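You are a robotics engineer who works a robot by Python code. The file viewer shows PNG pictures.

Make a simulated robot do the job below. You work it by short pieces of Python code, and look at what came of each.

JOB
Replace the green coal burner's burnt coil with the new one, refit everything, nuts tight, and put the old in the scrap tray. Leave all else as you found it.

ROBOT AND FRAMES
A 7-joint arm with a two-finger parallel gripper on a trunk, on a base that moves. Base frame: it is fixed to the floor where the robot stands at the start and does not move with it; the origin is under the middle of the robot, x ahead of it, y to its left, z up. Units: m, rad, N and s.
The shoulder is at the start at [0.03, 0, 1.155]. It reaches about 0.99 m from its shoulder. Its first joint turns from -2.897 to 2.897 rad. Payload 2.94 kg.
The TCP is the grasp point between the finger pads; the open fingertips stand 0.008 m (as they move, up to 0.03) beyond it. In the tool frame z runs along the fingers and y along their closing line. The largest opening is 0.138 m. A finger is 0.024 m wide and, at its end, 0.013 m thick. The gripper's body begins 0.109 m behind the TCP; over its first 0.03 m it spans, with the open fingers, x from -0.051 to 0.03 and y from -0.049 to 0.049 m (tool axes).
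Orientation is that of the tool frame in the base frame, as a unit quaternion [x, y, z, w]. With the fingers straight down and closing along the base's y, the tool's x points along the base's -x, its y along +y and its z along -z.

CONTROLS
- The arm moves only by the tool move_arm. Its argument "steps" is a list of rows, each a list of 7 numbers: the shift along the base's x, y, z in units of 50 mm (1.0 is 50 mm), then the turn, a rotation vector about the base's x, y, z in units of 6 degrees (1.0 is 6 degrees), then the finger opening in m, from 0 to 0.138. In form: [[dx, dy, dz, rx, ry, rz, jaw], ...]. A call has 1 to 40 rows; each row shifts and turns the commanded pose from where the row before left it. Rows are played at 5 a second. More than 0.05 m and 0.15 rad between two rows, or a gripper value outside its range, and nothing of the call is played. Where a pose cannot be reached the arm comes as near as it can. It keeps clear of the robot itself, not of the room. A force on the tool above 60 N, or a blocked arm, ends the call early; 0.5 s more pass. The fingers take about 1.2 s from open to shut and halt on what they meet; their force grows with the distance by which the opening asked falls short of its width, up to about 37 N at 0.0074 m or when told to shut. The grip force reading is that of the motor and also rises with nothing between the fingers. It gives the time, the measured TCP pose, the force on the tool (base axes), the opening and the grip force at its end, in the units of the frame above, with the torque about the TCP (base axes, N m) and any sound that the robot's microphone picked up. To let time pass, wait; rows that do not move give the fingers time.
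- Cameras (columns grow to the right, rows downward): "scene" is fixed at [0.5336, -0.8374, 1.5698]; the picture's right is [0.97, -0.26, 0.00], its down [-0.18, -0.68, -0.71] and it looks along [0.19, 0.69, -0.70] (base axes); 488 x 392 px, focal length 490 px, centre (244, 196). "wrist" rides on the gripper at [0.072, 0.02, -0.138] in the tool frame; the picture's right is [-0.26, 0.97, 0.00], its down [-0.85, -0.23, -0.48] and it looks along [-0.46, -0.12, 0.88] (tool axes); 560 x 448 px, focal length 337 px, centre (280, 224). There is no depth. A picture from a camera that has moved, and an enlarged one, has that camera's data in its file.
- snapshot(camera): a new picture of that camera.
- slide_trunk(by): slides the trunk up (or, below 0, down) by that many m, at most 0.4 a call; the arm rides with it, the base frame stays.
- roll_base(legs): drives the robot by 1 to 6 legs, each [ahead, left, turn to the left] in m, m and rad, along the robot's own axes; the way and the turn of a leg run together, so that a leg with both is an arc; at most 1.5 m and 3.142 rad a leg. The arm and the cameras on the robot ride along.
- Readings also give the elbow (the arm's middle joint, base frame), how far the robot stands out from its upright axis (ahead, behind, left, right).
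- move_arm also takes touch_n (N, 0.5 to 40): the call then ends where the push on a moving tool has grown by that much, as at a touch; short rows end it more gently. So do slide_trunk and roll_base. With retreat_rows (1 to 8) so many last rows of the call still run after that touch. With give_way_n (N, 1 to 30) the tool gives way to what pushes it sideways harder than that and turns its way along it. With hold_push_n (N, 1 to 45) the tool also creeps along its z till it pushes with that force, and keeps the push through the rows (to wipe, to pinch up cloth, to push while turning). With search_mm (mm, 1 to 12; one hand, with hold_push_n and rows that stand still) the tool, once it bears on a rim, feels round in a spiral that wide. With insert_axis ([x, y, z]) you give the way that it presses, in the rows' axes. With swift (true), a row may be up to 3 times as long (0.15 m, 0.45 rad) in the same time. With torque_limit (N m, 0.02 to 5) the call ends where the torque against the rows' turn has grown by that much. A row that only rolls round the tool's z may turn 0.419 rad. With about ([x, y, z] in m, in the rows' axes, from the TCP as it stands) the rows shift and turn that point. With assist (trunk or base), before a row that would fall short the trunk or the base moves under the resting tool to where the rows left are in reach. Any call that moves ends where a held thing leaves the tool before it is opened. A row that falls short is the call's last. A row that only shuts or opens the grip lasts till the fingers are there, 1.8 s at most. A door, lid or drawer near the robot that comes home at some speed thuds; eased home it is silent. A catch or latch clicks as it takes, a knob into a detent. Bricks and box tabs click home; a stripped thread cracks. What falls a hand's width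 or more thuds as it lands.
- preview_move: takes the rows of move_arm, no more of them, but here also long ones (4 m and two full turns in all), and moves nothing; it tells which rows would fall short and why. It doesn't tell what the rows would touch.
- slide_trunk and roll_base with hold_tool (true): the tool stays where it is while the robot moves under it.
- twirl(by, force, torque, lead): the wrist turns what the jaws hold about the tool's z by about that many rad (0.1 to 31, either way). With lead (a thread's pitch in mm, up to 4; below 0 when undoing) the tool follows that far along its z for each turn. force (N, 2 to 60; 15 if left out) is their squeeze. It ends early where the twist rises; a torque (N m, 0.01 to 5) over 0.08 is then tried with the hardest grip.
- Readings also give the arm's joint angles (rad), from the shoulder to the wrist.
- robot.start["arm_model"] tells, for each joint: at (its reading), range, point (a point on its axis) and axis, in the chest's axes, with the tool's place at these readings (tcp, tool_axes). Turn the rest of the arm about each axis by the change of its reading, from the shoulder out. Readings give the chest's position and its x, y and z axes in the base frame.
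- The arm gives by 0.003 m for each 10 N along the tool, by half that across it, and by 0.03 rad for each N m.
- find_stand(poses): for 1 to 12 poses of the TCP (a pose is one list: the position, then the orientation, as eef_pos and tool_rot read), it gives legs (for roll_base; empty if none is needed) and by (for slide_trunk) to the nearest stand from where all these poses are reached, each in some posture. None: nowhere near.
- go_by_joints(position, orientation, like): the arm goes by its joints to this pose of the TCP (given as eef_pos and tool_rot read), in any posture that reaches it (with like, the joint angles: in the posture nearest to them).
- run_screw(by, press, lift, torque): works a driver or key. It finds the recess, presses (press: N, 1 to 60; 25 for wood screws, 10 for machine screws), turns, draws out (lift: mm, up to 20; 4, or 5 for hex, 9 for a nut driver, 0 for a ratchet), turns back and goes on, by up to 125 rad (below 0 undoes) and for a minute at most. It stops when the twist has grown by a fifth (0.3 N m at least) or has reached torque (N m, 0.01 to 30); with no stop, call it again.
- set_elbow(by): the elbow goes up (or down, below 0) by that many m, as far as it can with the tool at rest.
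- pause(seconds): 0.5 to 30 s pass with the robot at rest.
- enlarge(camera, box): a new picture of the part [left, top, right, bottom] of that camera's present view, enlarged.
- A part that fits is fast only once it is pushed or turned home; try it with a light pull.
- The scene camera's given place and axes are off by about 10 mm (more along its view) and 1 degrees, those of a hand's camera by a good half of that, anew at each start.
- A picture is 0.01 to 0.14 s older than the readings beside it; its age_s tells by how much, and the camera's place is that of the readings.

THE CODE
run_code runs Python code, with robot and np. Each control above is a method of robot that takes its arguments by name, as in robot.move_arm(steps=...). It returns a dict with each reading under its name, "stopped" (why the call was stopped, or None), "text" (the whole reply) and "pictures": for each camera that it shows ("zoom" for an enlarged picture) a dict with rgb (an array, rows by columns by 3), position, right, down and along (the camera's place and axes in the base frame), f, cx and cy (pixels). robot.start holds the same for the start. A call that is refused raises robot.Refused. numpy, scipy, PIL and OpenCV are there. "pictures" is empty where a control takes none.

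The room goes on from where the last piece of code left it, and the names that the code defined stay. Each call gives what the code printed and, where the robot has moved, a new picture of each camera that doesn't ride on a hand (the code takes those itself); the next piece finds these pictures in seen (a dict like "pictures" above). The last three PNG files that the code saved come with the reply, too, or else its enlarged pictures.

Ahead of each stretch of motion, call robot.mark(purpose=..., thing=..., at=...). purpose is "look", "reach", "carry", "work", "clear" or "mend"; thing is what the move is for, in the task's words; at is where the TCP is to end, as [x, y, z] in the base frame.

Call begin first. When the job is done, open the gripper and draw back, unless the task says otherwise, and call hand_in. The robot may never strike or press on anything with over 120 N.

Request:
begin()

```text
The code runs in /workdir/runs/start0.
time_s: 0.0
eef_pos: [0.438, -0.1511, 1.121]
tool_rot: [0.0, 1.0, 0.0, 0.001]
wrist_force: [-0.4, 0.1, -0.5]
wrist_torque: [0.01, 0.03, 0.02]
width: 0.1381
gripper_force: 0.1
joint angles: [-0.077, 0.209, -0.494, 1.798, 0.108, 1.162, -0.452]
elbow: [0.1354, -0.0041, 1.5006]
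trunk travel left (down, up): [-0.375, 0.079]
robot x, y, heading: [-0.001, 0.0021, 0.001]
stands out: [0.489, 0.283, 0.283, 0.283]
chest position: [0.0008, -0.0004, 1.1537]
chest axes: [[1.0, 0.0, 0.0], [0.0, 1.0, 0.0], [0.0, 0.0, 1.0]]
at 0 s; pictures: scene
```

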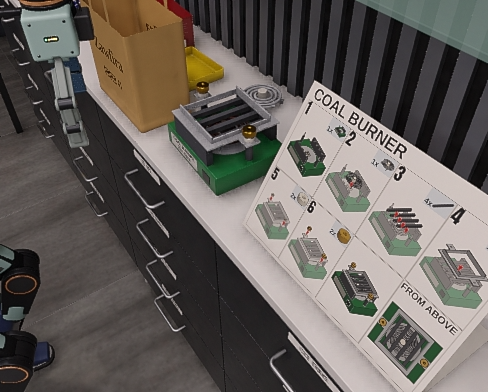

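```python
print(robot.start.keys())
print(robot.start['text'])
print(robot.start['arm_model'])
from PIL import Image
def save(p,name,scale=1):
    im=Image.fromarray(p['rgb'])
    if scale!=1: im=im.resize((int(im.width*scale),int(im.height*scale)),Image.LANCZOS)
    im.save(name)
r=robot.enlarge(camera='scene',box=[240,70,488,392]); print(r['text']); save(r['pictures']['zoom'],'a.png')
print({k:v for k,v in r['pictures']['zoom'].items() if k!='rgb'}, r['pictures']['zoom']['rgb'].shape)
r=robot.enlarge(camera='scene',box=[150,50,310,200]); save(r['pictures']['zoom'],'b.png')
r=robot.snapshot(camera='wrist'); save(r['pictures']['wrist'],'c.png')
print({k:v for k,v in r['pictures']['wrist'].items() if k!='rgb'})
```

```text
dict_keys(['stopped', 'text', 'time_s', 'eef_pos', 'tool_rot', 'wrist_force', 'wrist_torque', 'width', 'gripper_force', 'joint angles', 'elbow', 'trunk travel left (down, up)', 'robot x, y, heading', 'stands out', 'chest position', 'chest axes', 'pictures', 'arm_model'])
time_s: 0.0
eef_pos: [0.438, -0.1511, 1.121]
tool_rot: [0.0, 1.0, 0.0, 0.001]
wrist_force: [-0.4, 0.1, -0.5]
wrist_torque: [0.01, 0.03, 0.02]
width: 0.1381
gripper_force: 0.1
joint angles: [-0.077, 0.209, -0.494, 1.798, 0.108, 1.162, -0.452]
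elbow: [0.1354, -0.0041, 1.5006]
trunk travel left (down, up): [-0.375, 0.079]
robot x, y, heading: [-0.001, 0.0021, 0.001]
stands out: [0.489, 0.283, 0.283, 0.283]
chest position: [0.0008, -0.0004, 1.1537]
chest axes: [[1.0, 0.0, 0.0], [0.0, 1.0, 0.0], [0.0, 0.0, 1.0]]
{'at': [-0.07645, 0.20857, -0.49463, 1.79682, 0.10751, 1.16221, -0.45204], 'range': [[-2.86234, 2.86234], [-1.46608, 2.05949], [-2.56563, 2.56563], [0.03491, 2.56563], [-2.86234, 2.86234], [-2.00713, 2.00713], [-3.00197, 3.00197]], 'point': [[0.03, 0.0, -0.14], [0.03, 0.0, 0.0], [0.0523, 0.0017, 0.1057], [0.135, -0.0083, 0.346], [0.2412, -0.0557, 0.3327], [0.4377, -0.1511, 0.2382], [0.4377, -0.1511, 0.1682]], 'axis': [[0.0, 0.0, -1.0], [-0.0763, 0.9971, 0.0], [0.2065, 0.0158, 0.9783], [0.3958, 0.9131, -0.0983], [0.8258, -0.4007, -0.3969], [0.4366, 0.8996, 0.0002], [0.0004, 0.0, -1.0]], 'slides': [False, False, False, False, False, False, False], 'tcp': [0.4378, -0.1511, -0.0338], 'tool_axes': [[-1.0, -0.0001, -0.0004], [-0.0001, 1.0, 0.0], [0.0004, 0.0, -1.0]]}
1.22 times; it has an f, cx and cy of its own
{'position': array([ 0.5336, -0.8374,  1.5698]), 'right': array([ 0.9654, -0.2608,  0.    ]), 'down': array([-0.1832, -0.678 , -0.7118]), 'along': array([ 0.1857,  0.6872, -0.7023]), 'f': 596.0, 'cx': 191.0, 'cy': 153.4, 'age_s': 0.025} (392, 488, 3)
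{'position': array([ 0.365 , -0.1324,  1.26  ]), 'right': array([2.635e-01, 9.647e-01, 6.000e-04]), 'down': array([ 0.8485, -0.2321,  0.4756]), 'along': array([ 0.4589, -0.1248, -0.8796]), 'f': 337.1, 'cx': 280.0, 'cy': 224.0, 'age_s': 0.051}
at 0 s; pictures: a.png, b.png, c.png
```

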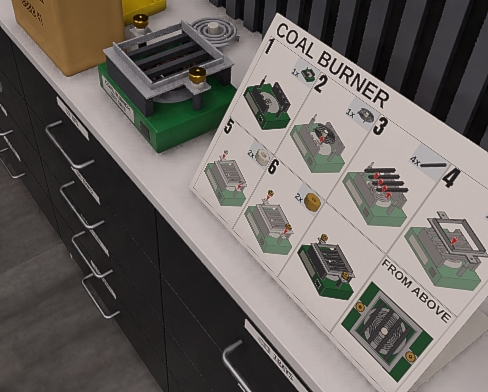

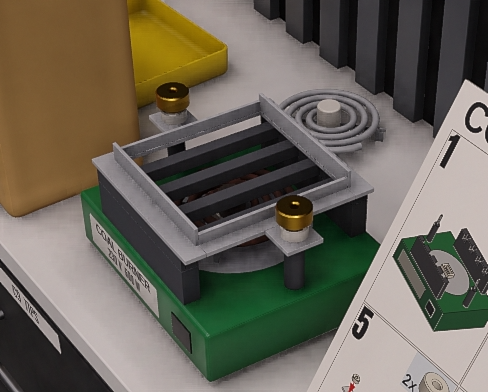

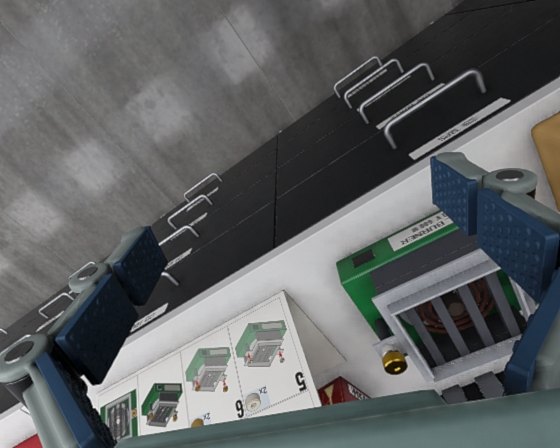

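```python
def zoom(cam,box,name,scale=1):
    r=robot.enlarge(camera=cam,box=box); p=r['pictures']['zoom']; save(p,name,scale); return p
zoom('scene',[275,105,385,215],'a.png',2)
zoom('scene',[360,160,488,300],'b.png',2)
zoom('scene',[245,180,365,290],'c.png',2)
```

```text
at 0 s; pictures: a.png, b.png, c.png
```

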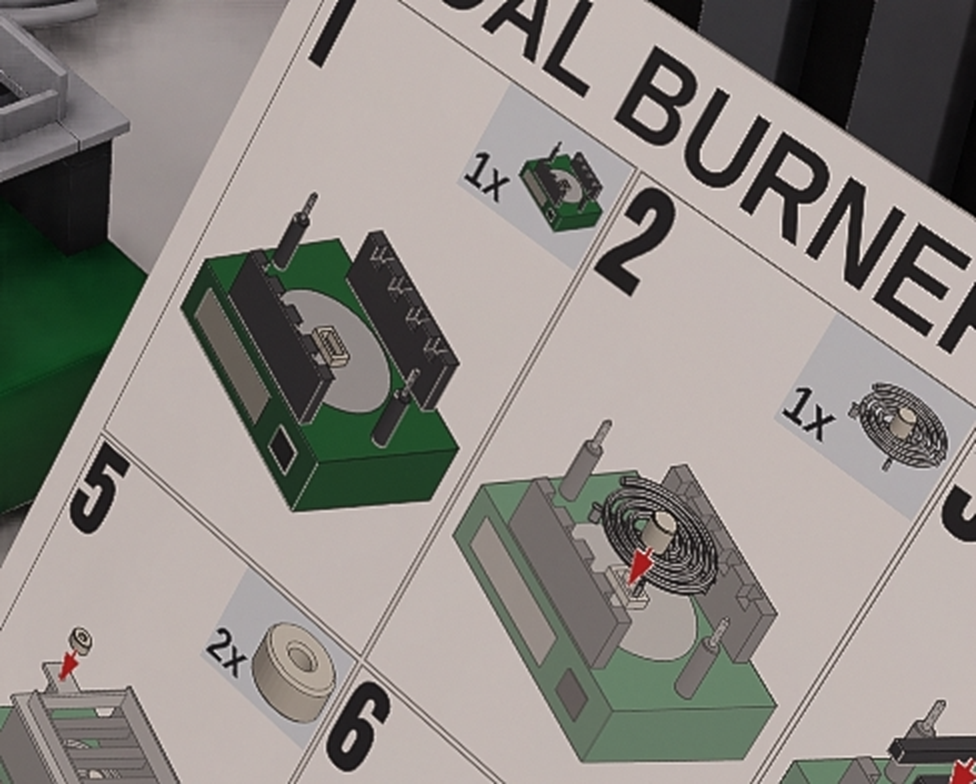

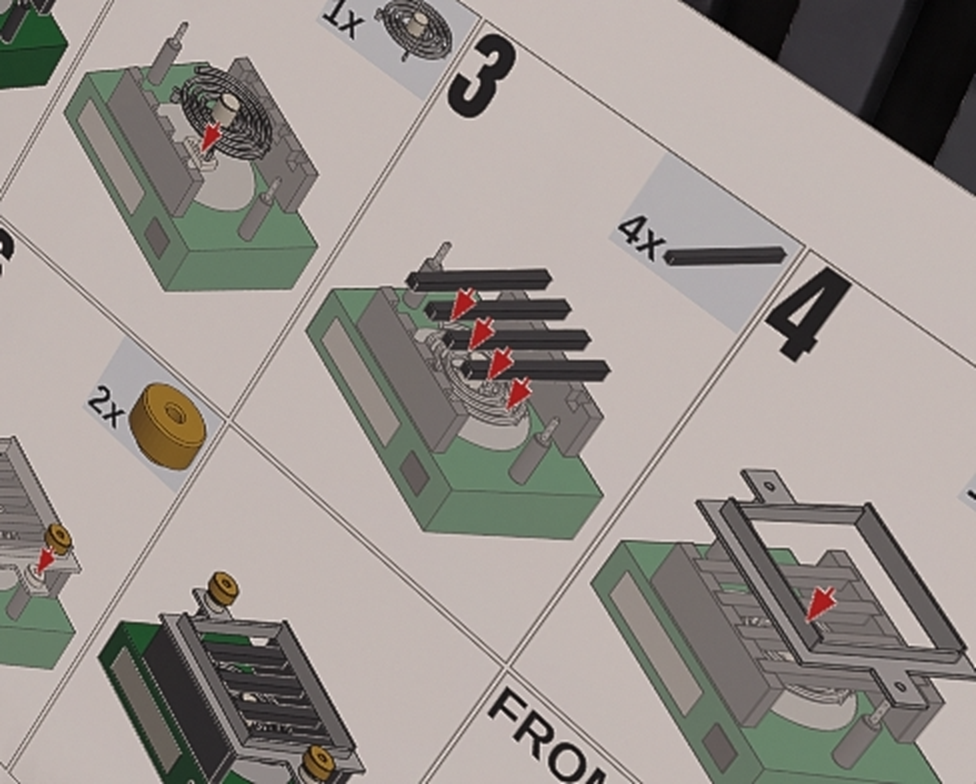

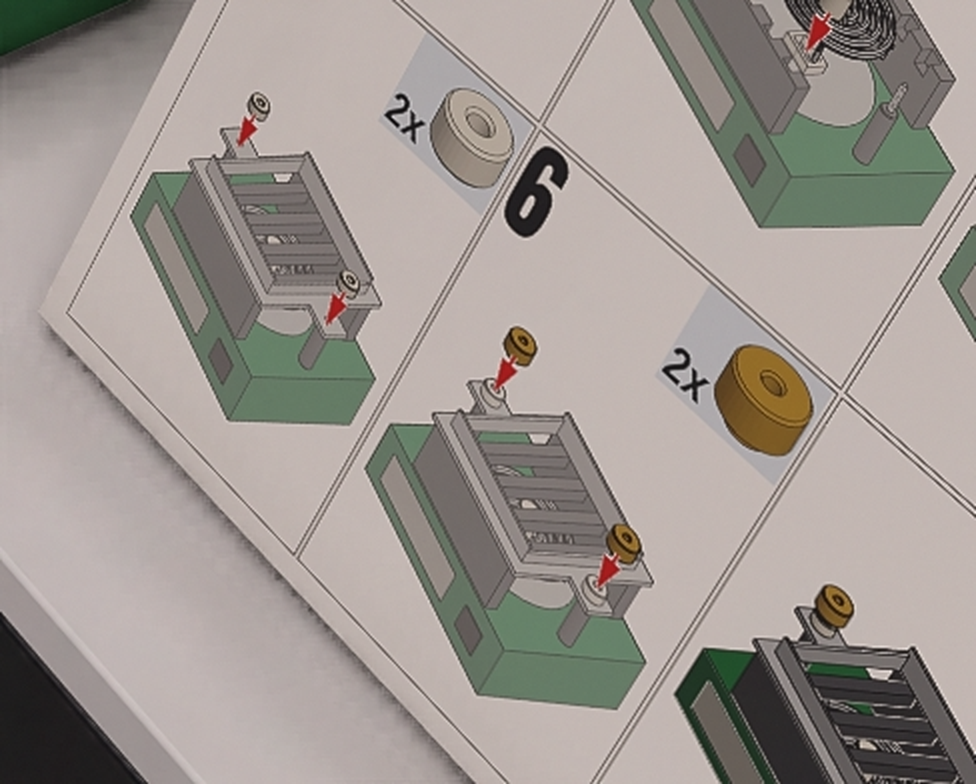

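```python
zoom('scene',[325,250,455,390],'a.png',2)
zoom('scene',[165,70,285,170],'b.png',2)
zoom('wrist',[330,190,540,420],'c.png',2)
```

```text
at 0 s; pictures: a.png, b.png, c.png
```

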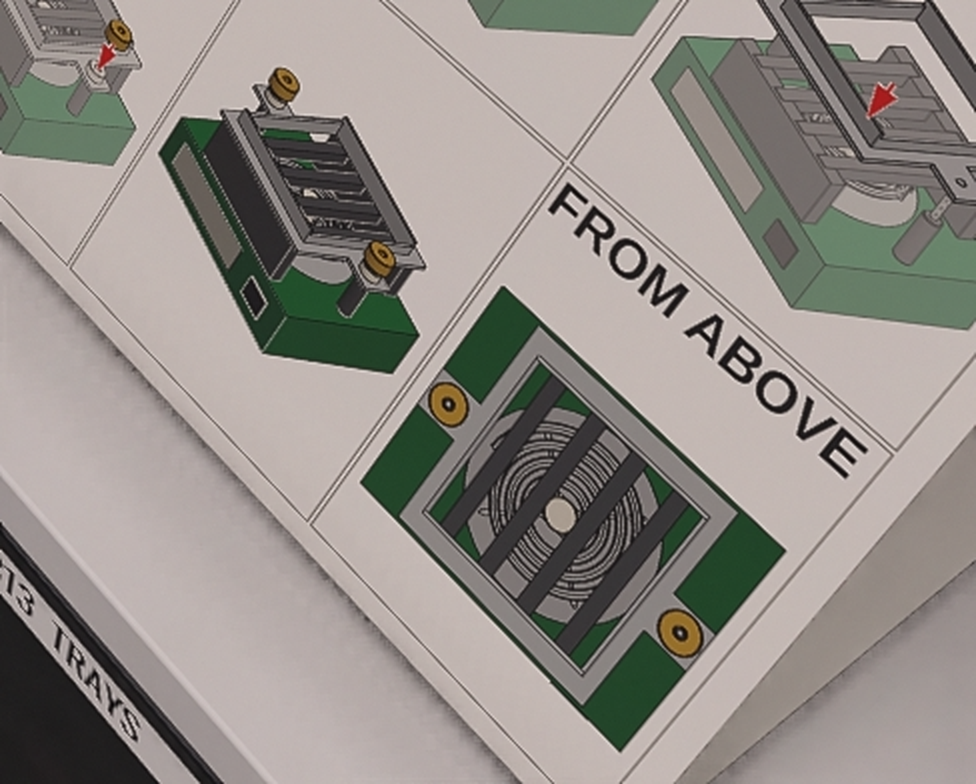

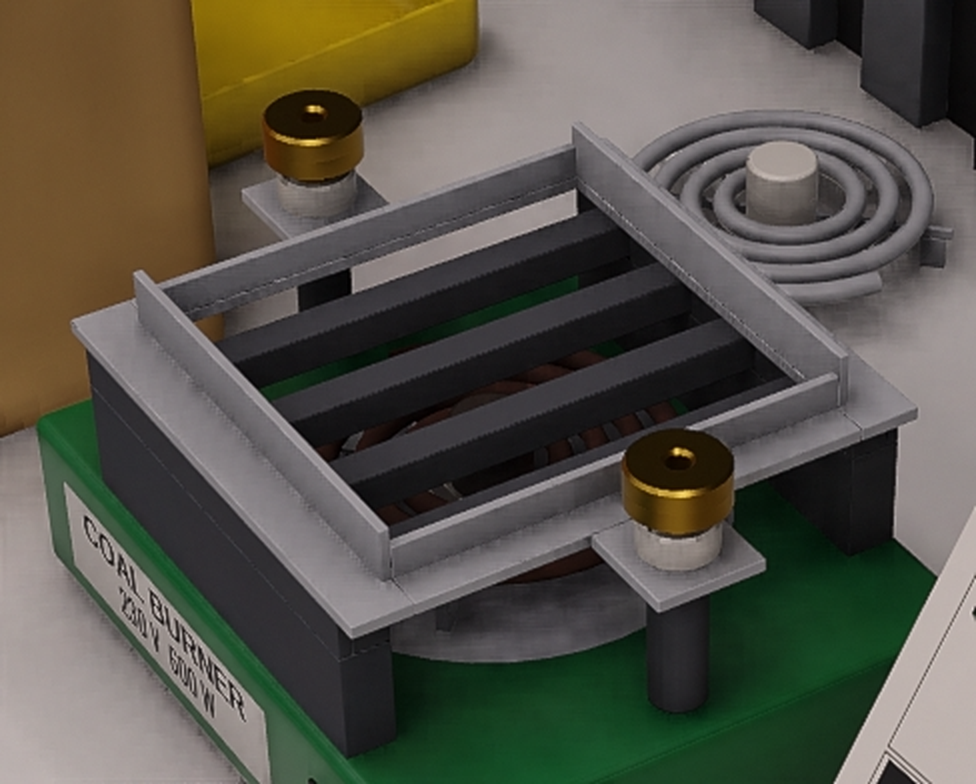

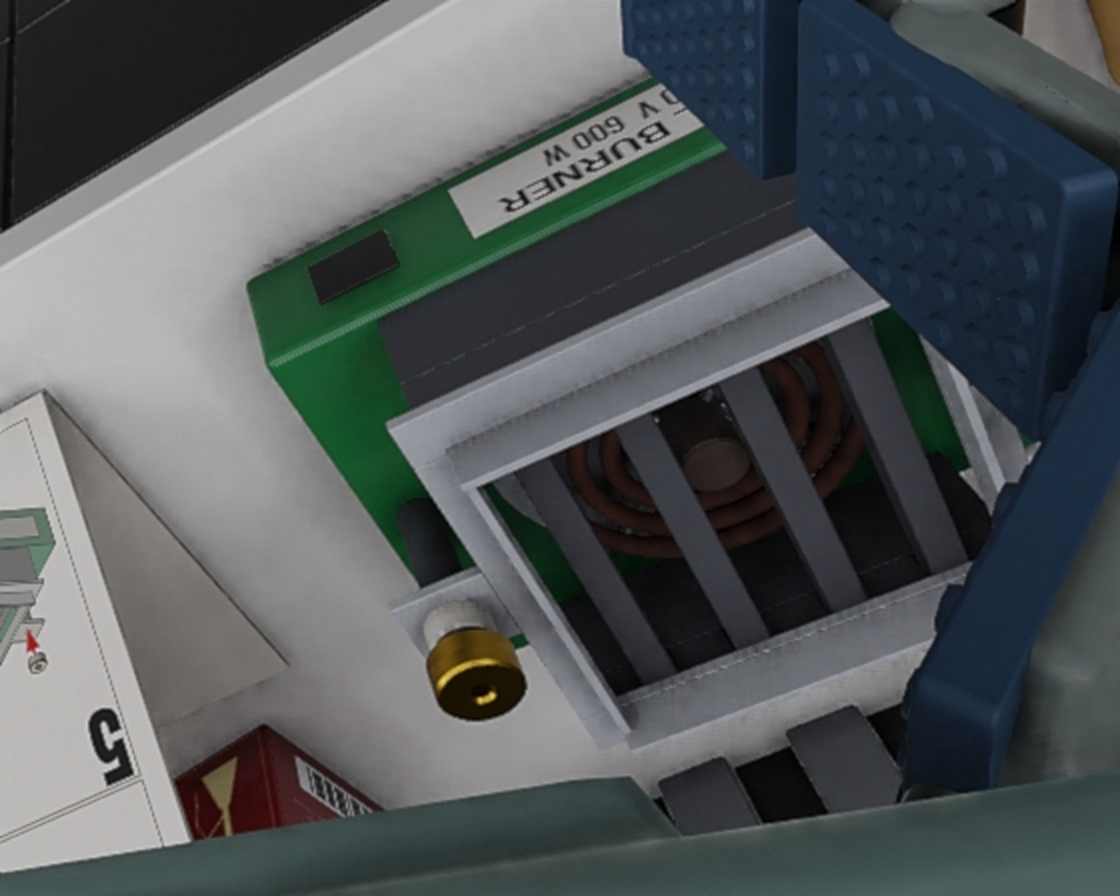

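```python
zoom('scene',[140,0,260,110],'a.png',2)
zoom('scene',[230,70,300,126],'b.png',2)
zoom('scene',[0,0,250,200],'c.png',2)
```

```text
at 0 s; pictures: a.png, b.png, c.png
```

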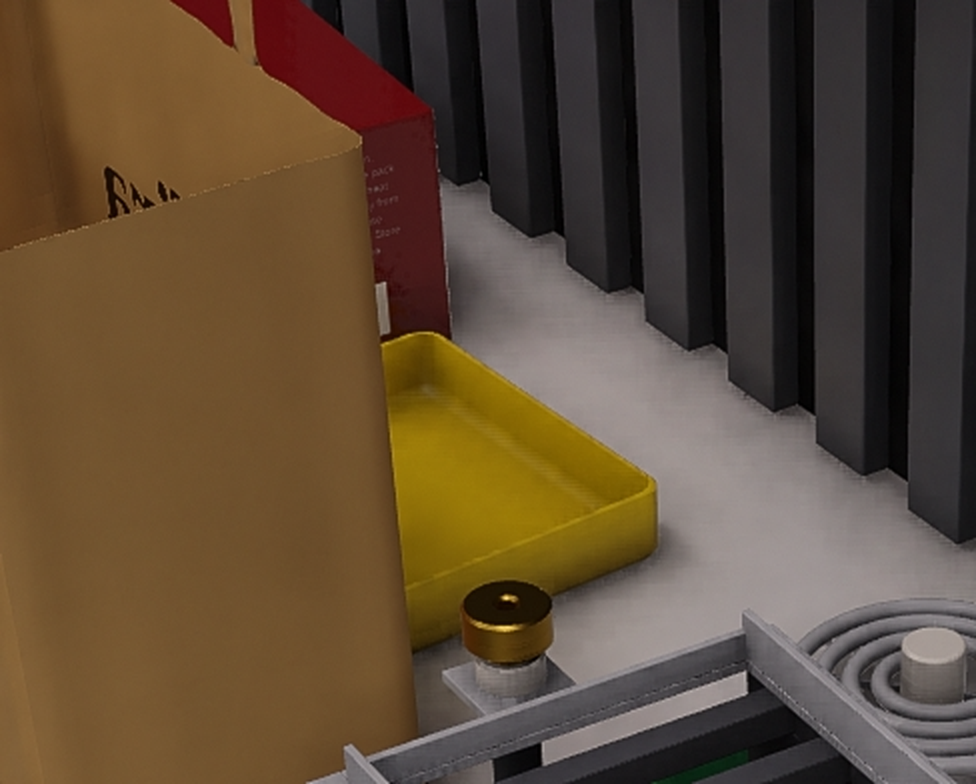

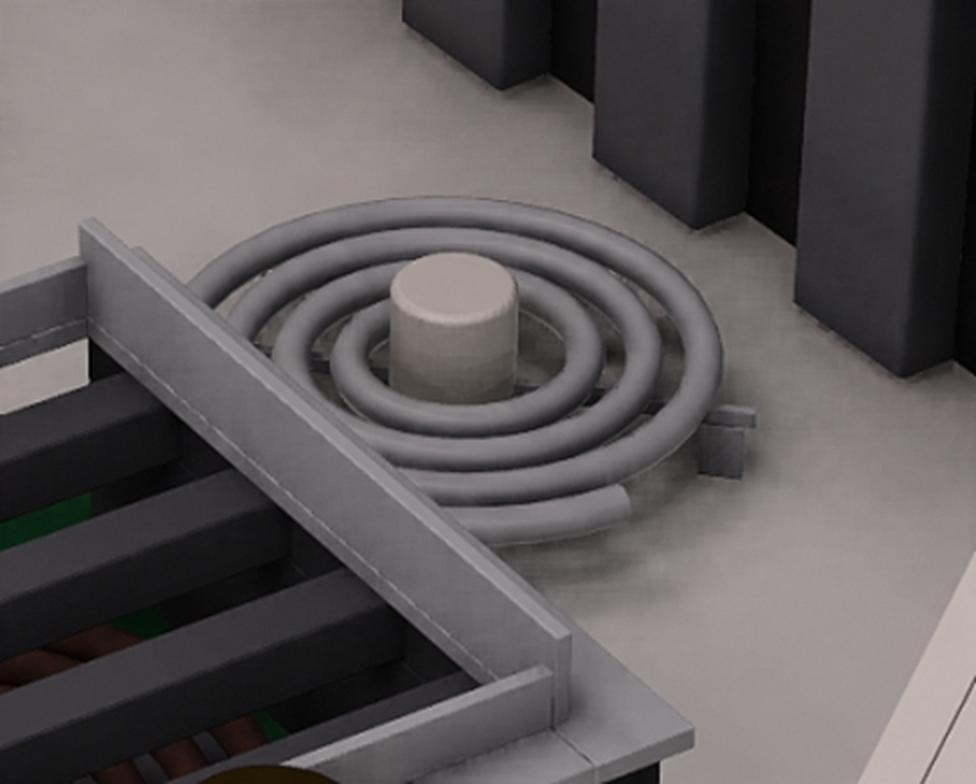

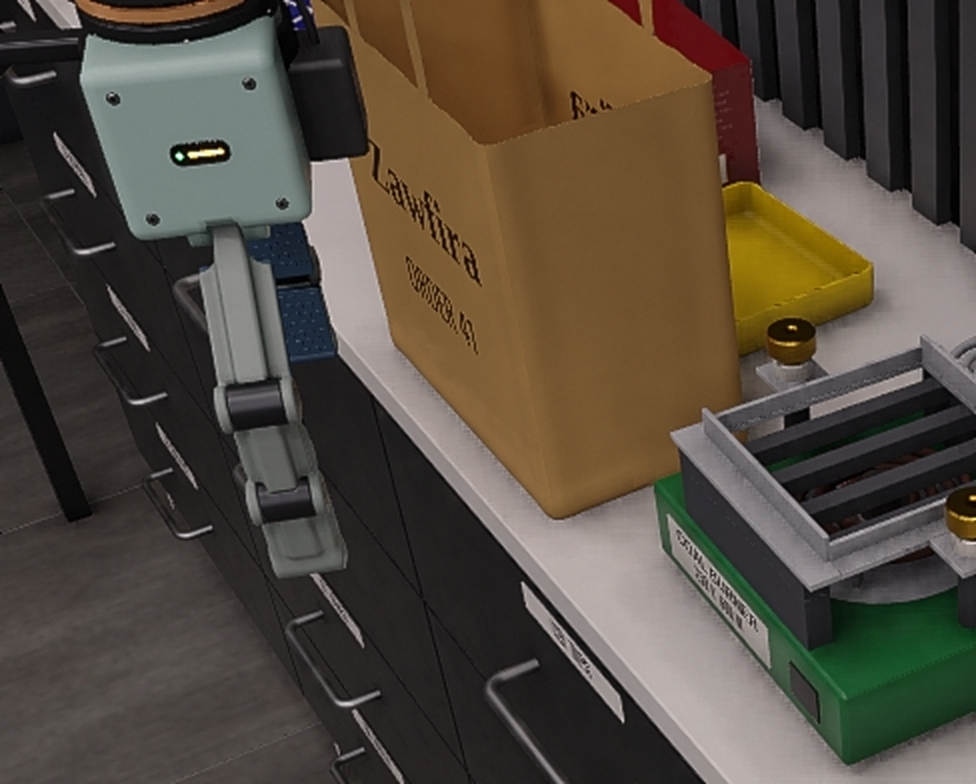

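```python
from scipy.spatial.transform import Rotation as Rot
import cv2
np.set_printoptions(precision=4,suppress=True,linewidth=160)
def ray(p,u,v,s=1):
    u=(u+0.5)/s-0.5 if s!=1 else u; v=(v+0.5)/s-0.5 if s!=1 else v
    d=np.array(p['along'])+np.array(p['right'])*(u-p['cx'])/p['f']+np.array(p['down'])*(v-p['cy'])/p['f']
    return np.array(p['position'],float),d/np.linalg.norm(d)
def onz(p,u,v,z,s=1):
    o,d=ray(p,u,v,s); return o+d*(z-o[2])/d[2]
def tri(*rays):
    A=np.zeros((3,3));b=np.zeros(3)
    for o,d in rays:
        M=np.eye(3)-np.outer(d,d);A+=M;b+=M@o
    x=np.linalg.solve(A,b)
    return x,[round(float(np.linalg.norm(np.cross(x-o,d))),4) for o,d in rays]
def proj(p,X,s=1):
    d=np.array(X)-p['position']; z=d@p['along']
    u=p['cx']+p['f']*(d@p['right'])/z; v=p['cy']+p['f']*(d@p['down'])/z
    return np.array([(u+0.5)*s-0.5,(v+0.5)*s-0.5])
S0=robot.start['pictures']['scene']
Sb=zoom('scene',[165,70,285,170],'b.png',2)
W0=zoom('wrist',[330,190,540,420],'c.png',2)
pairs={'nutA':((679,458),(483,692)),
'frame front -y corner':((351,630),(388,425)),
'frame back -y corner':((916,410),(632,744)),
'rim front -y top':((387,527),(463,488)),
'rim back -y top':((846,357),(628,730)),
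'tab front':((659,603),(391,607)),
'wall foot':((352,755),(378,320)),
}
for k,(a,b) in pairs.items():
    print(k,tri(ray(Sb,*a,2),ray(W0,*b,2)))
Wf=robot.snapshot(camera='wrist')['pictures']['wrist']
Sc=zoom('scene',[0,0,250,200],'a.png',2)
print('base top corner',tri(ray(Sc,845,697,2),ray(W0,272,362,2)))
print('base bottom corner',tri(ray(Sc,849,763,2),ray(W0,249,285,2)))
print('board corner',tri(ray(S0,243.5,227),ray(W0,45,391,2)))
```

```text
nutA (array([ 0.7462, -0.0851,  0.9814]), [0.0041, 0.0041])
frame front -y corner (array([ 0.6569, -0.0956,  0.9525]), [0.0047, 0.0047])
frame back -y corner (array([ 0.8295, -0.0322,  0.9471]), [0.0007, 0.0007])
rim front -y top (array([ 0.6708, -0.0793,  0.9698]), [0.0048, 0.0048])
rim back -y top (array([ 0.8062, -0.0346,  0.9638]), [0.0065, 0.0065])
tab front (array([ 0.735 , -0.1056,  0.9526]), [0.0044, 0.0044])
wall foot (array([ 0.656 , -0.087 ,  0.9037]), [0.005, 0.005])
base top corner (array([ 0.6658, -0.1247,  0.9013]), [0.0047, 0.0047])
base bottom corner (array([ 0.6656, -0.1259,  0.855 ]), [0.0047, 0.0047])
board corner (array([ 0.699 , -0.2155,  0.8461]), [0.0025, 0.0025])
at 0 s; pictures: b.png, c.png, a.png
```

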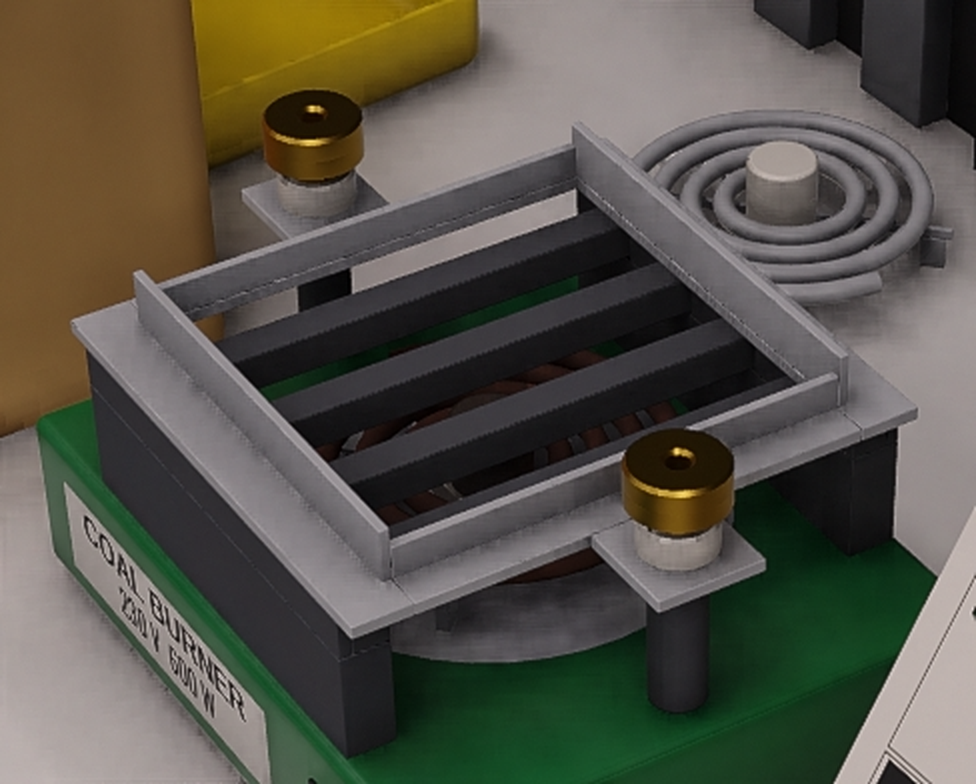

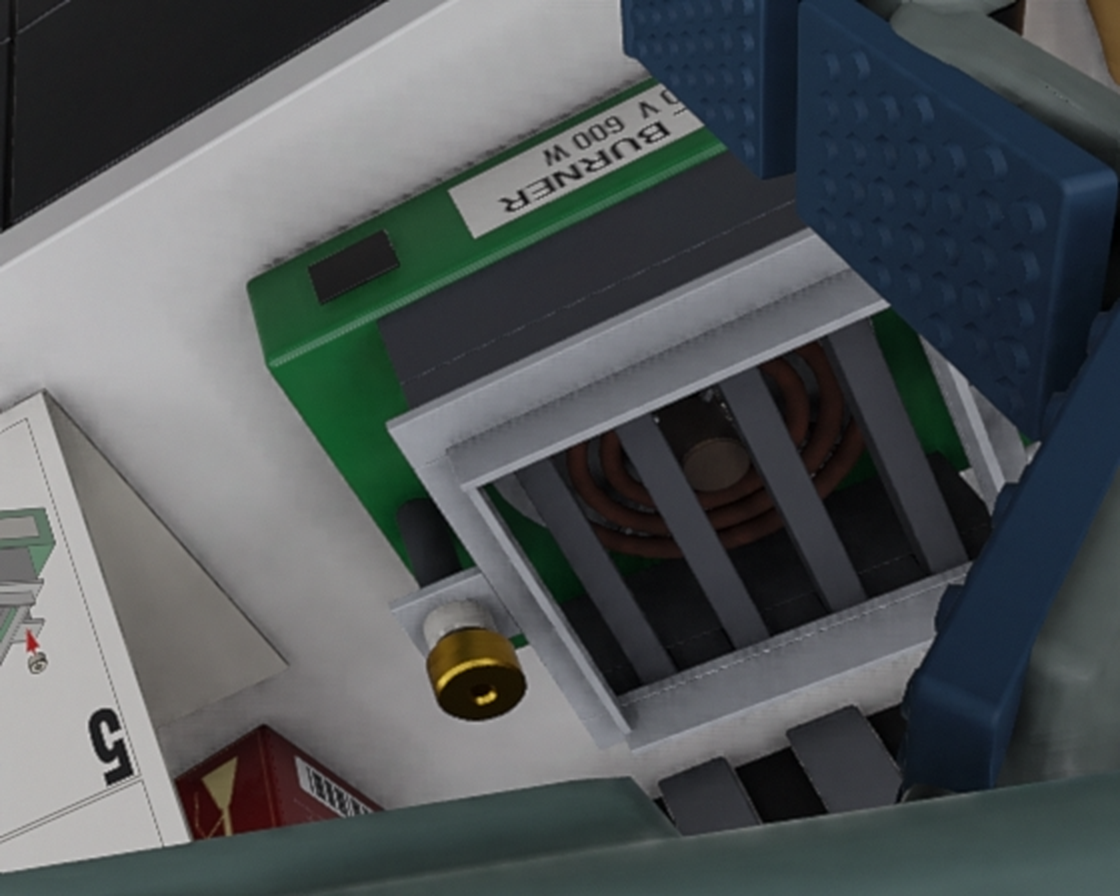

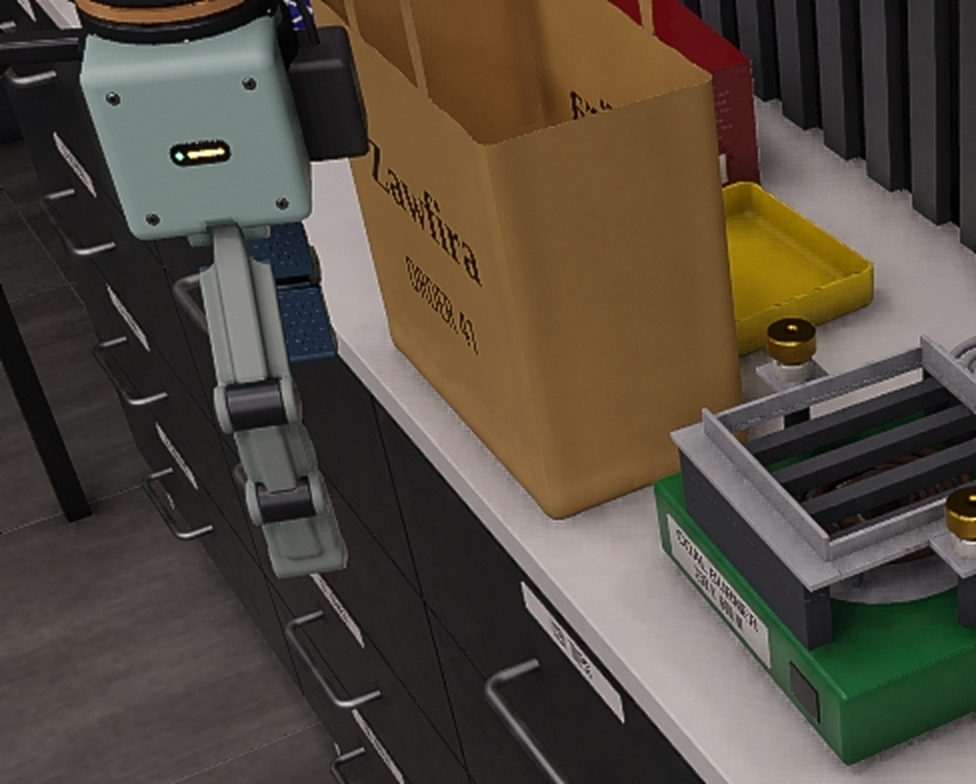

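```python
ZC=0.852
Sa=zoom('scene',[140,0,260,110],'a.png',2)
Sn=zoom('scene',[230,70,300,126],'b.png',2)
print('nutB',onz(Sb,313,111,0.981,2),'nutA',onz(Sb,679,458,0.981,2))
for k,uv in {'ff-y':(351,630),'fb-y':(916,410),'ff+y':(72,321)}.items(): print(k,onz(Sb,*uv,0.952,2))
for k,uv in {'bag near front':(556,518),'bag far front':(395,345),'bag near back(approx)':(745,440),'base +y front bot':(662,550),'base -y front':(849,763),'edge1':(345,372),'edge2':(672,783)}.items(): print(k,onz(Sc,*uv,ZC,2))
for k,uv in {'tray near back foot':(657,550),'tray near':(412,650),'slat':(960,543),'slat2':(450,183),'box':(450,340)}.items(): print(k,onz(Sa,*uv,ZC,2))
print('tray rim',onz(Sa,657,485,ZC+0.03,2),onz(Sa,430,333,ZC+0.03,2))
print('coil leg',onz(Sn,720,477,ZC,2),'coil top',[onz(Sn,454,287,ZC+h,2) for h in (0.03,0.035,0.04)])
print('slat',onz(Sn,905,376,ZC,2),onz(Sn,697,229,ZC,2))
# bag top
p=onz(Sc,556,518,ZC,2)
for h in (0.2,0.24,0.26,0.28,0.3): print(h,onz(Sc,487,146,ZC+h,2),onz(Sc,709,76,ZC+h,2))
for h in (0.15,0.2,0.24,0.28): print('board top',h,onz(S0,315,80,ZC+h))
print(onz(S0,243.5,227,ZC), onz(S0,410,391,ZC))
print('wrist board',onz(W0,45,391,ZC,2),onz(W0,288,663,ZC,2),'red box',onz(W0,265,725,ZC,2))
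def topmap(p,z,x0,x1,y0,y1,res,name):
    xs=np.arange(x1,x0,-res); ys=np.arange(y1,y0,-res)
    X,Y=np.meshgrid(xs,ys,indexing='ij')
    D=np.stack([X,Y,np.full_like(X,z)],-1)-p['position']
    zz=D@p['along']; u=p['cx']+p['f']*(D@p['right'])/zz; v=p['cy']+p['f']*(D@p['down'])/zz
    im=cv2.remap(p['rgb'],u.astype(np.float32),v.astype(np.float32),cv2.INTER_CUBIC)
    im=np.ascontiguousarray(im)
    step=0.05 if res>0.0004 else 0.01
    for x in np.arange(np.ceil(x0/step)*step,x1,step):
        r=int(round((x1-x)/res)); cv2.line(im,(0,r),(12,r),(0,255,255),1); cv2.putText(im,'%.2f'%x,(14,r+4),0,0.4,(0,255,255),1)
        for y in np.arange(np.ceil(y0/step)*step,y1,step):
            c=int(round((y1-y)/res)); cv2.circle(im,(c,r),1,(0,255,255),-1)
    for y in np.arange(np.ceil(y0/step)*step,y1,step):
        c=int(round((y1-y)/res)); cv2.line(im,(c,0),(c,12),(0,255,255),1); cv2.putText(im,'%.2f'%y,(c-15,24),0,0.4,(0,255,255),1)
    Image.fromarray(im).save(name)
topmap(S0,ZC,0.5,1.2,-0.6,0.6,0.001,'c.png')
```

```text
nutB [0.6929 0.1056 0.981 ] nutA [ 0.7495 -0.0789  0.981 ]
ff-y [ 0.6606 -0.0893  0.952 ]
fb-y [ 0.8278 -0.0375  0.952 ]
ff+y [0.614  0.0633 0.952 ]
bag near front [0.544  0.1383 0.852 ]
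bag far front [0.4601 0.3632 0.852 ]
bag near back(approx) [0.6717 0.1894 0.852 ]
base +y front bot [0.6021 0.0898 0.852 ]
base -y front [ 0.6701 -0.1185  0.852 ]
edge1 [0.4254 0.3379 0.852 ]
edge2 [ 0.5762 -0.1088  0.852 ]
tray near back foot [0.7913 0.3323 0.852 ]
tray near [0.6864 0.2875 0.852 ]
slat [0.9065 0.3066 0.852 ]
slat2 [0.7737 0.662  0.852 ]
box [0.7457 0.5183 0.852 ]
tray rim [0.7914 0.3291 0.882 ] [0.7302 0.4696 0.882 ]
coil leg [0.9051 0.1655 0.852 ] coil top [array([0.8616, 0.1947, 0.882 ]), array([0.8592, 0.1872, 0.887 ]), array([0.8569, 0.1797, 0.892 ])]
slat [0.9492 0.1883 0.852 ] [0.9273 0.2471 0.852 ]
0.2 [0.5442 0.2286 1.052 ] [0.683  0.2846 1.052 ]
0.24 [0.5434 0.1462 1.092 ] [0.6714 0.1979 1.092 ]
0.26 [0.543 0.105 1.112] [0.6657 0.1546 1.112 ]
0.28 [0.5426 0.0639 1.132 ] [0.6599 0.1112 1.132 ]
0.3 [0.5422 0.0227 1.152 ] [0.6541 0.0679 1.152 ]
board top 0.15 [0.9264 0.0245 1.002 ]
board top 0.2 [ 0.8918 -0.0514  1.052 ]
board top 0.24 [ 0.8641 -0.1121  1.092 ]
board top 0.28 [ 0.8365 -0.1728  1.132 ]
[ 0.6999 -0.2184  0.852 ] [ 0.854  -0.5981  0.852 ]
wrist board [ 0.6913 -0.215   0.852 ] [ 0.8713 -0.1495  0.852 ] red box [ 0.9101 -0.1671  0.852 ]
at 0 s; pictures: a.png, b.png, c.png
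```

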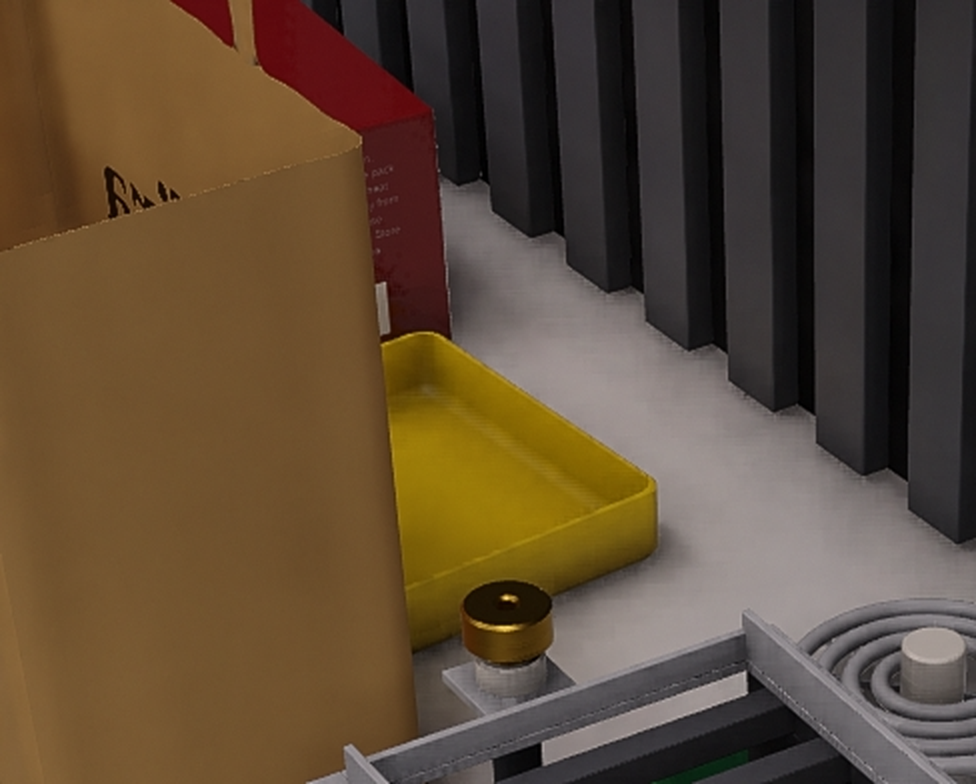

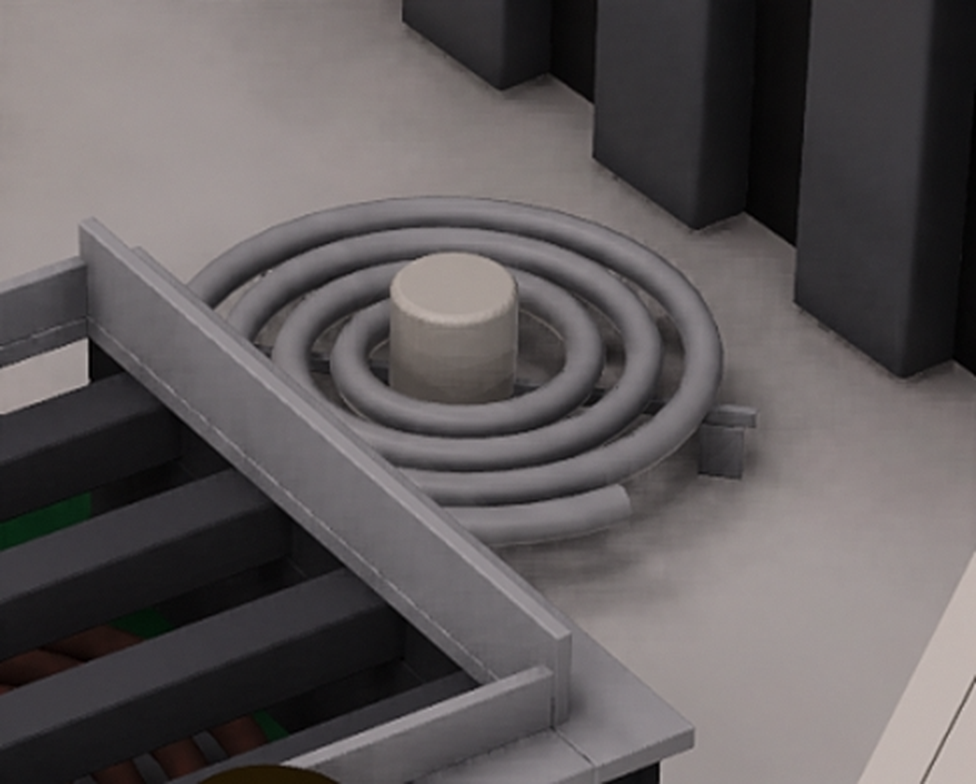

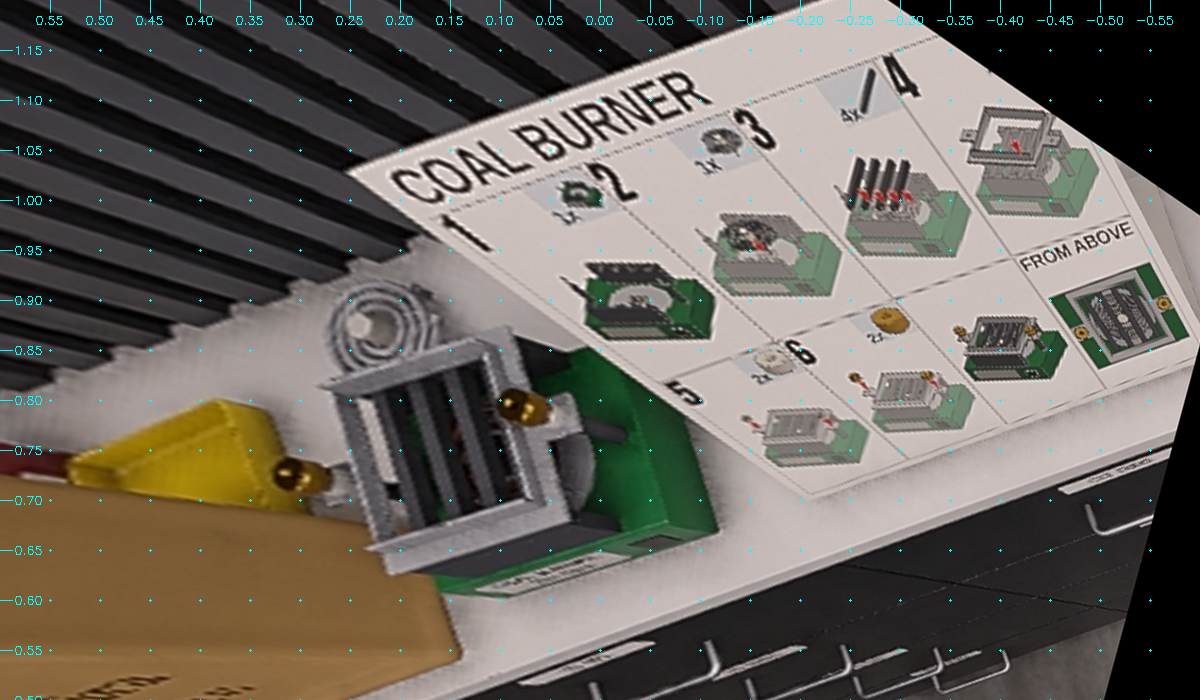

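```python
Sh=zoom('scene',[0,150,250,392],'a.png',2)
Wh=zoom('wrist',[310,30,530,190],'b.png',2)
th=np.radians(19.5)
A_=np.array([np.cos(th),np.sin(th),0]);B_=np.array([-np.sin(th),np.cos(th),0])
def ab(X): X=np.array(X); return np.array([X@A_,X@B_,X[2]])
def xy(a,b,z): return a*A_+b*B_+np.array([0,0,z])
def Rdown(yaw):
    return Rot.from_euler('z',yaw)*Rot.from_quat([0,1,0,0])
q=Rdown(th).as_quat()
poses=[list(xy(*p))+list(q) for p in [(0.68,-0.325,0.97),(0.868,-0.117,0.885),(0.78,0.125,0.9),(0.86,-0.32,0.87),(0.55,-0.25,0.86),(0.78,0.125,1.12)]]
print(robot.find_stand(poses=[[float(v) for v in p] for p in poses])['text'])
```

```text
legs: None
by: None
at 0 s; pictures: scene, a.png, b.png
```

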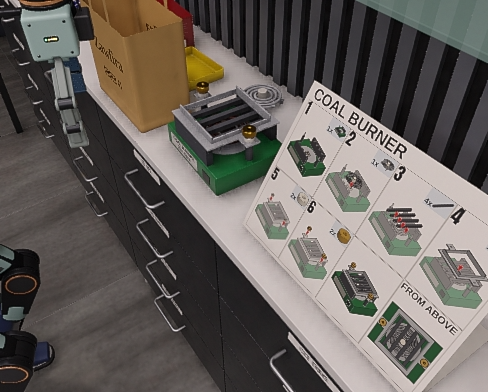

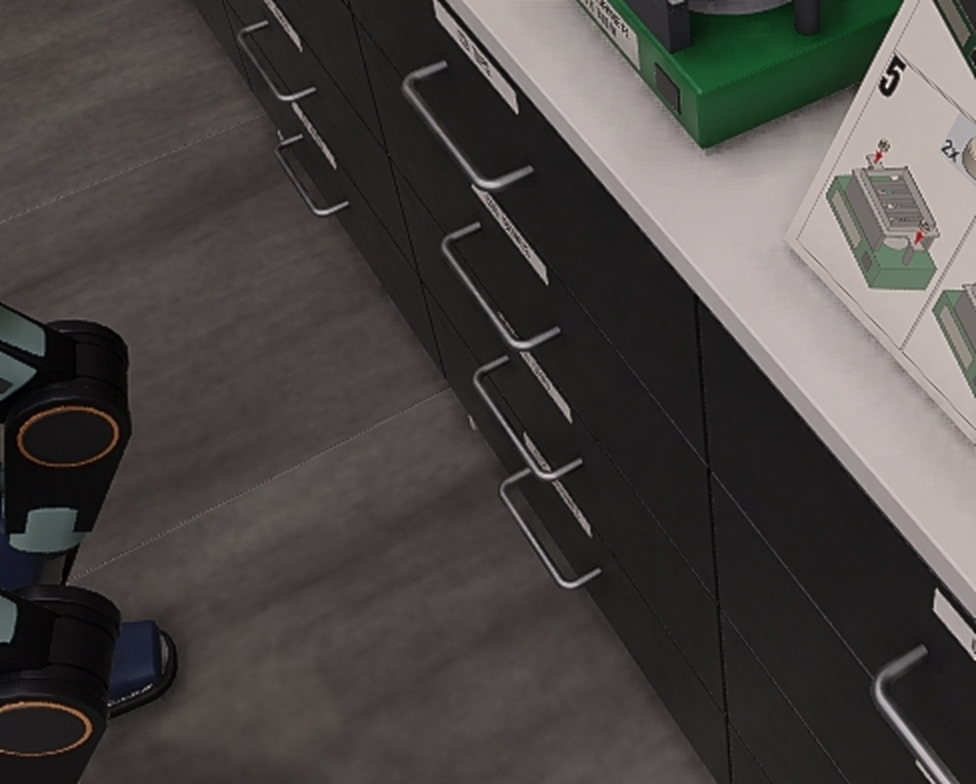

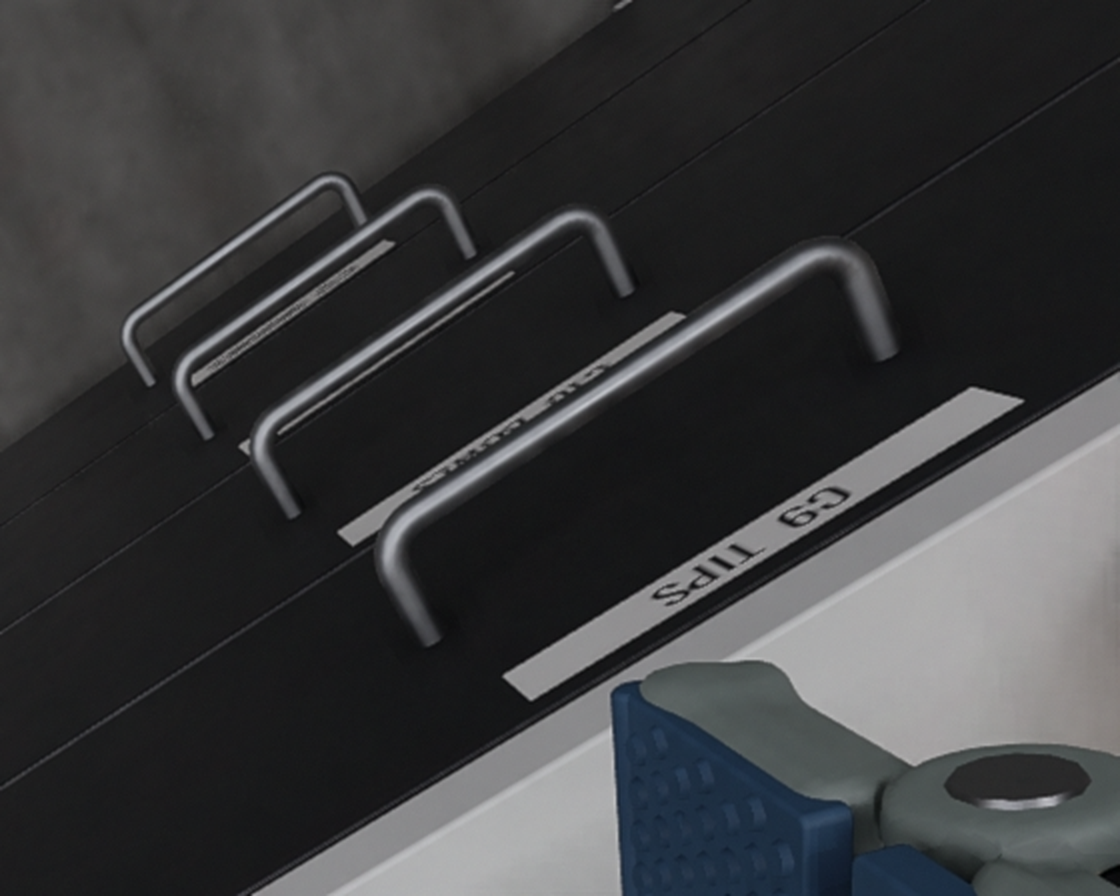

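```python
for k,(a,b) in {'h1 near root':((531,171),(431,641)),'h1 far root':((444,67),(886,355)),'h1 near bend':((487,185),(390,540)),'h4 near root':((598,573),(152,383)),'h4 near bend':((568,585),(127,328)),'h2 near bend':((523,347),(263,430))}.items():
    X,e=tri(ray(Sh,*a,2),ray(Wh,*b,2)); print(k,X,ab(X),e)
print('foot',onz(Sh,178,670,0.02,2))
def fs(pts,yaw=th):
    q=Rdown(yaw).as_quat()
    return robot.find_stand(poses=[[float(v) for v in list(xy(*p))+list(q)] for p in pts])['text'].replace('\n',' | ')
for p in [(0.68,-0.325,0.97),(0.868,-0.117,0.885),(0.78,0.125,0.9),(0.86,-0.32,0.87),(0.55,-0.25,0.86),(0.78,0.125,1.12)]:
    print(p,fs([p]))
```

```text
h1 near root [0.5594 0.0058 0.7337] [ 0.5292 -0.1812  0.7337] [0.0042, 0.0042]
h1 far root [0.5103 0.1432 0.7301] [ 0.5289 -0.0354  0.7301] [0.0038, 0.0038]
h1 near bend [ 0.5251 -0.0032  0.7364] [ 0.4939 -0.1783  0.7364] [0.0052, 0.0052]
h4 near root [0.5608 0.0067 0.167 ] [ 0.5308 -0.1809  0.167 ] [0.0035, 0.0035]
h4 near bend [ 0.5279 -0.002   0.1713] [ 0.4969 -0.1781  0.1713] [0.0056, 0.0056]
h2 near bend [0.5273 0.0004 0.5411] [ 0.4971 -0.1757  0.5411] [0.0067, 0.0067]
foot [0.1238 0.099  0.02  ]
(0.68, -0.325, 0.97) legs: [[0.15, -0.075, 0.0]] | by: 0.0
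(0.868, -0.117, 0.885) legs: [[1.2, 0.675, 0.0]] | by: 0.0
(0.78, 0.125, 0.9) legs: [[0.15, 0.15, 0.0]] | by: 0.0
(0.86, -0.32, 0.87) legs: [[0.3, -0.3, 0.0]] | by: 0.0
(0.55, -0.25, 0.86) legs: [] | by: 0.0
(0.78, 0.125, 1.12) legs: [[0.15, 0.15, 0.0]] | by: 0.0
at 0 s; pictures: scene
```

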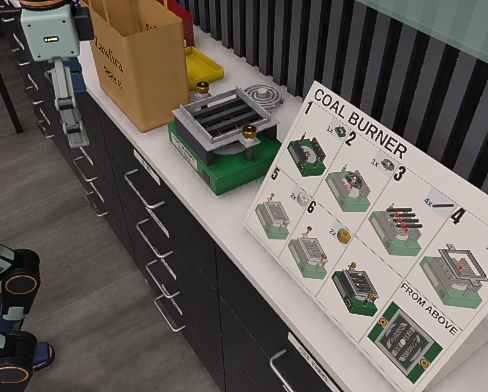

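```python
tgt=xy(0.178,-0.17,0)[:2]
t=th
V=np.array([[np.sin(t),-(1-np.cos(t))],[1-np.cos(t),np.sin(t)]])/t
leg=np.linalg.solve(V,tgt); print(tgt,leg)
robot.mark(purpose='reach',thing='right nut',at=[float(v) for v in xy(0.616,-0.321,1.121)])
r=robot.roll_base(legs=[[float(leg[0]),float(leg[1]),float(t)]])
print(r['text'])
LOG=[]
def snap(name='w.png',scale=2,tag=''):
    rr=robot.snapshot(camera='wrist'); p=rr['pictures']['wrist']; p['eef']=np.array(last['eef_pos']); p['quat']=np.array(last['tool_rot']); p['tag']=tag
    LOG.append(p); 
    if name: save(p,name,scale)
    return p
last=r
W1=snap('w.png',2,'after roll')
print(robot.snapshot(camera='wrist')['text'])
```

```text
[ 0.2245 -0.1008] [ 0.2052 -0.1381]
time_s: 2.1
eef_pos: [0.686, -0.0984, 1.1211]
tool_rot: [-0.165, 0.986, 0.0, 0.001]
wrist_force: [0.5, 0.0, 0.6]
wrist_torque: [-0.01, 0.02, -0.02]
width: 0.1381
gripper_force: 0.1
joint angles: [-0.077, 0.208, -0.494, 1.798, 0.108, 1.162, -0.452]
elbow: [0.3515, -0.0637, 1.5016]
trunk travel left (down, up): [-0.375, 0.079]
robot x, y, heading: [0.2254, -0.0979, 0.336]
stands out: [0.489, 0.283, 0.283, 0.283]
chest position: [0.2227, -0.0987, 1.1537]
chest axes: [[0.9455, 0.3257, -0.0002], [-0.3257, 0.9455, 0.0001], [0.0002, 0.0, 1.0]]
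taken
at 2 s; pictures: scene, w.png
```

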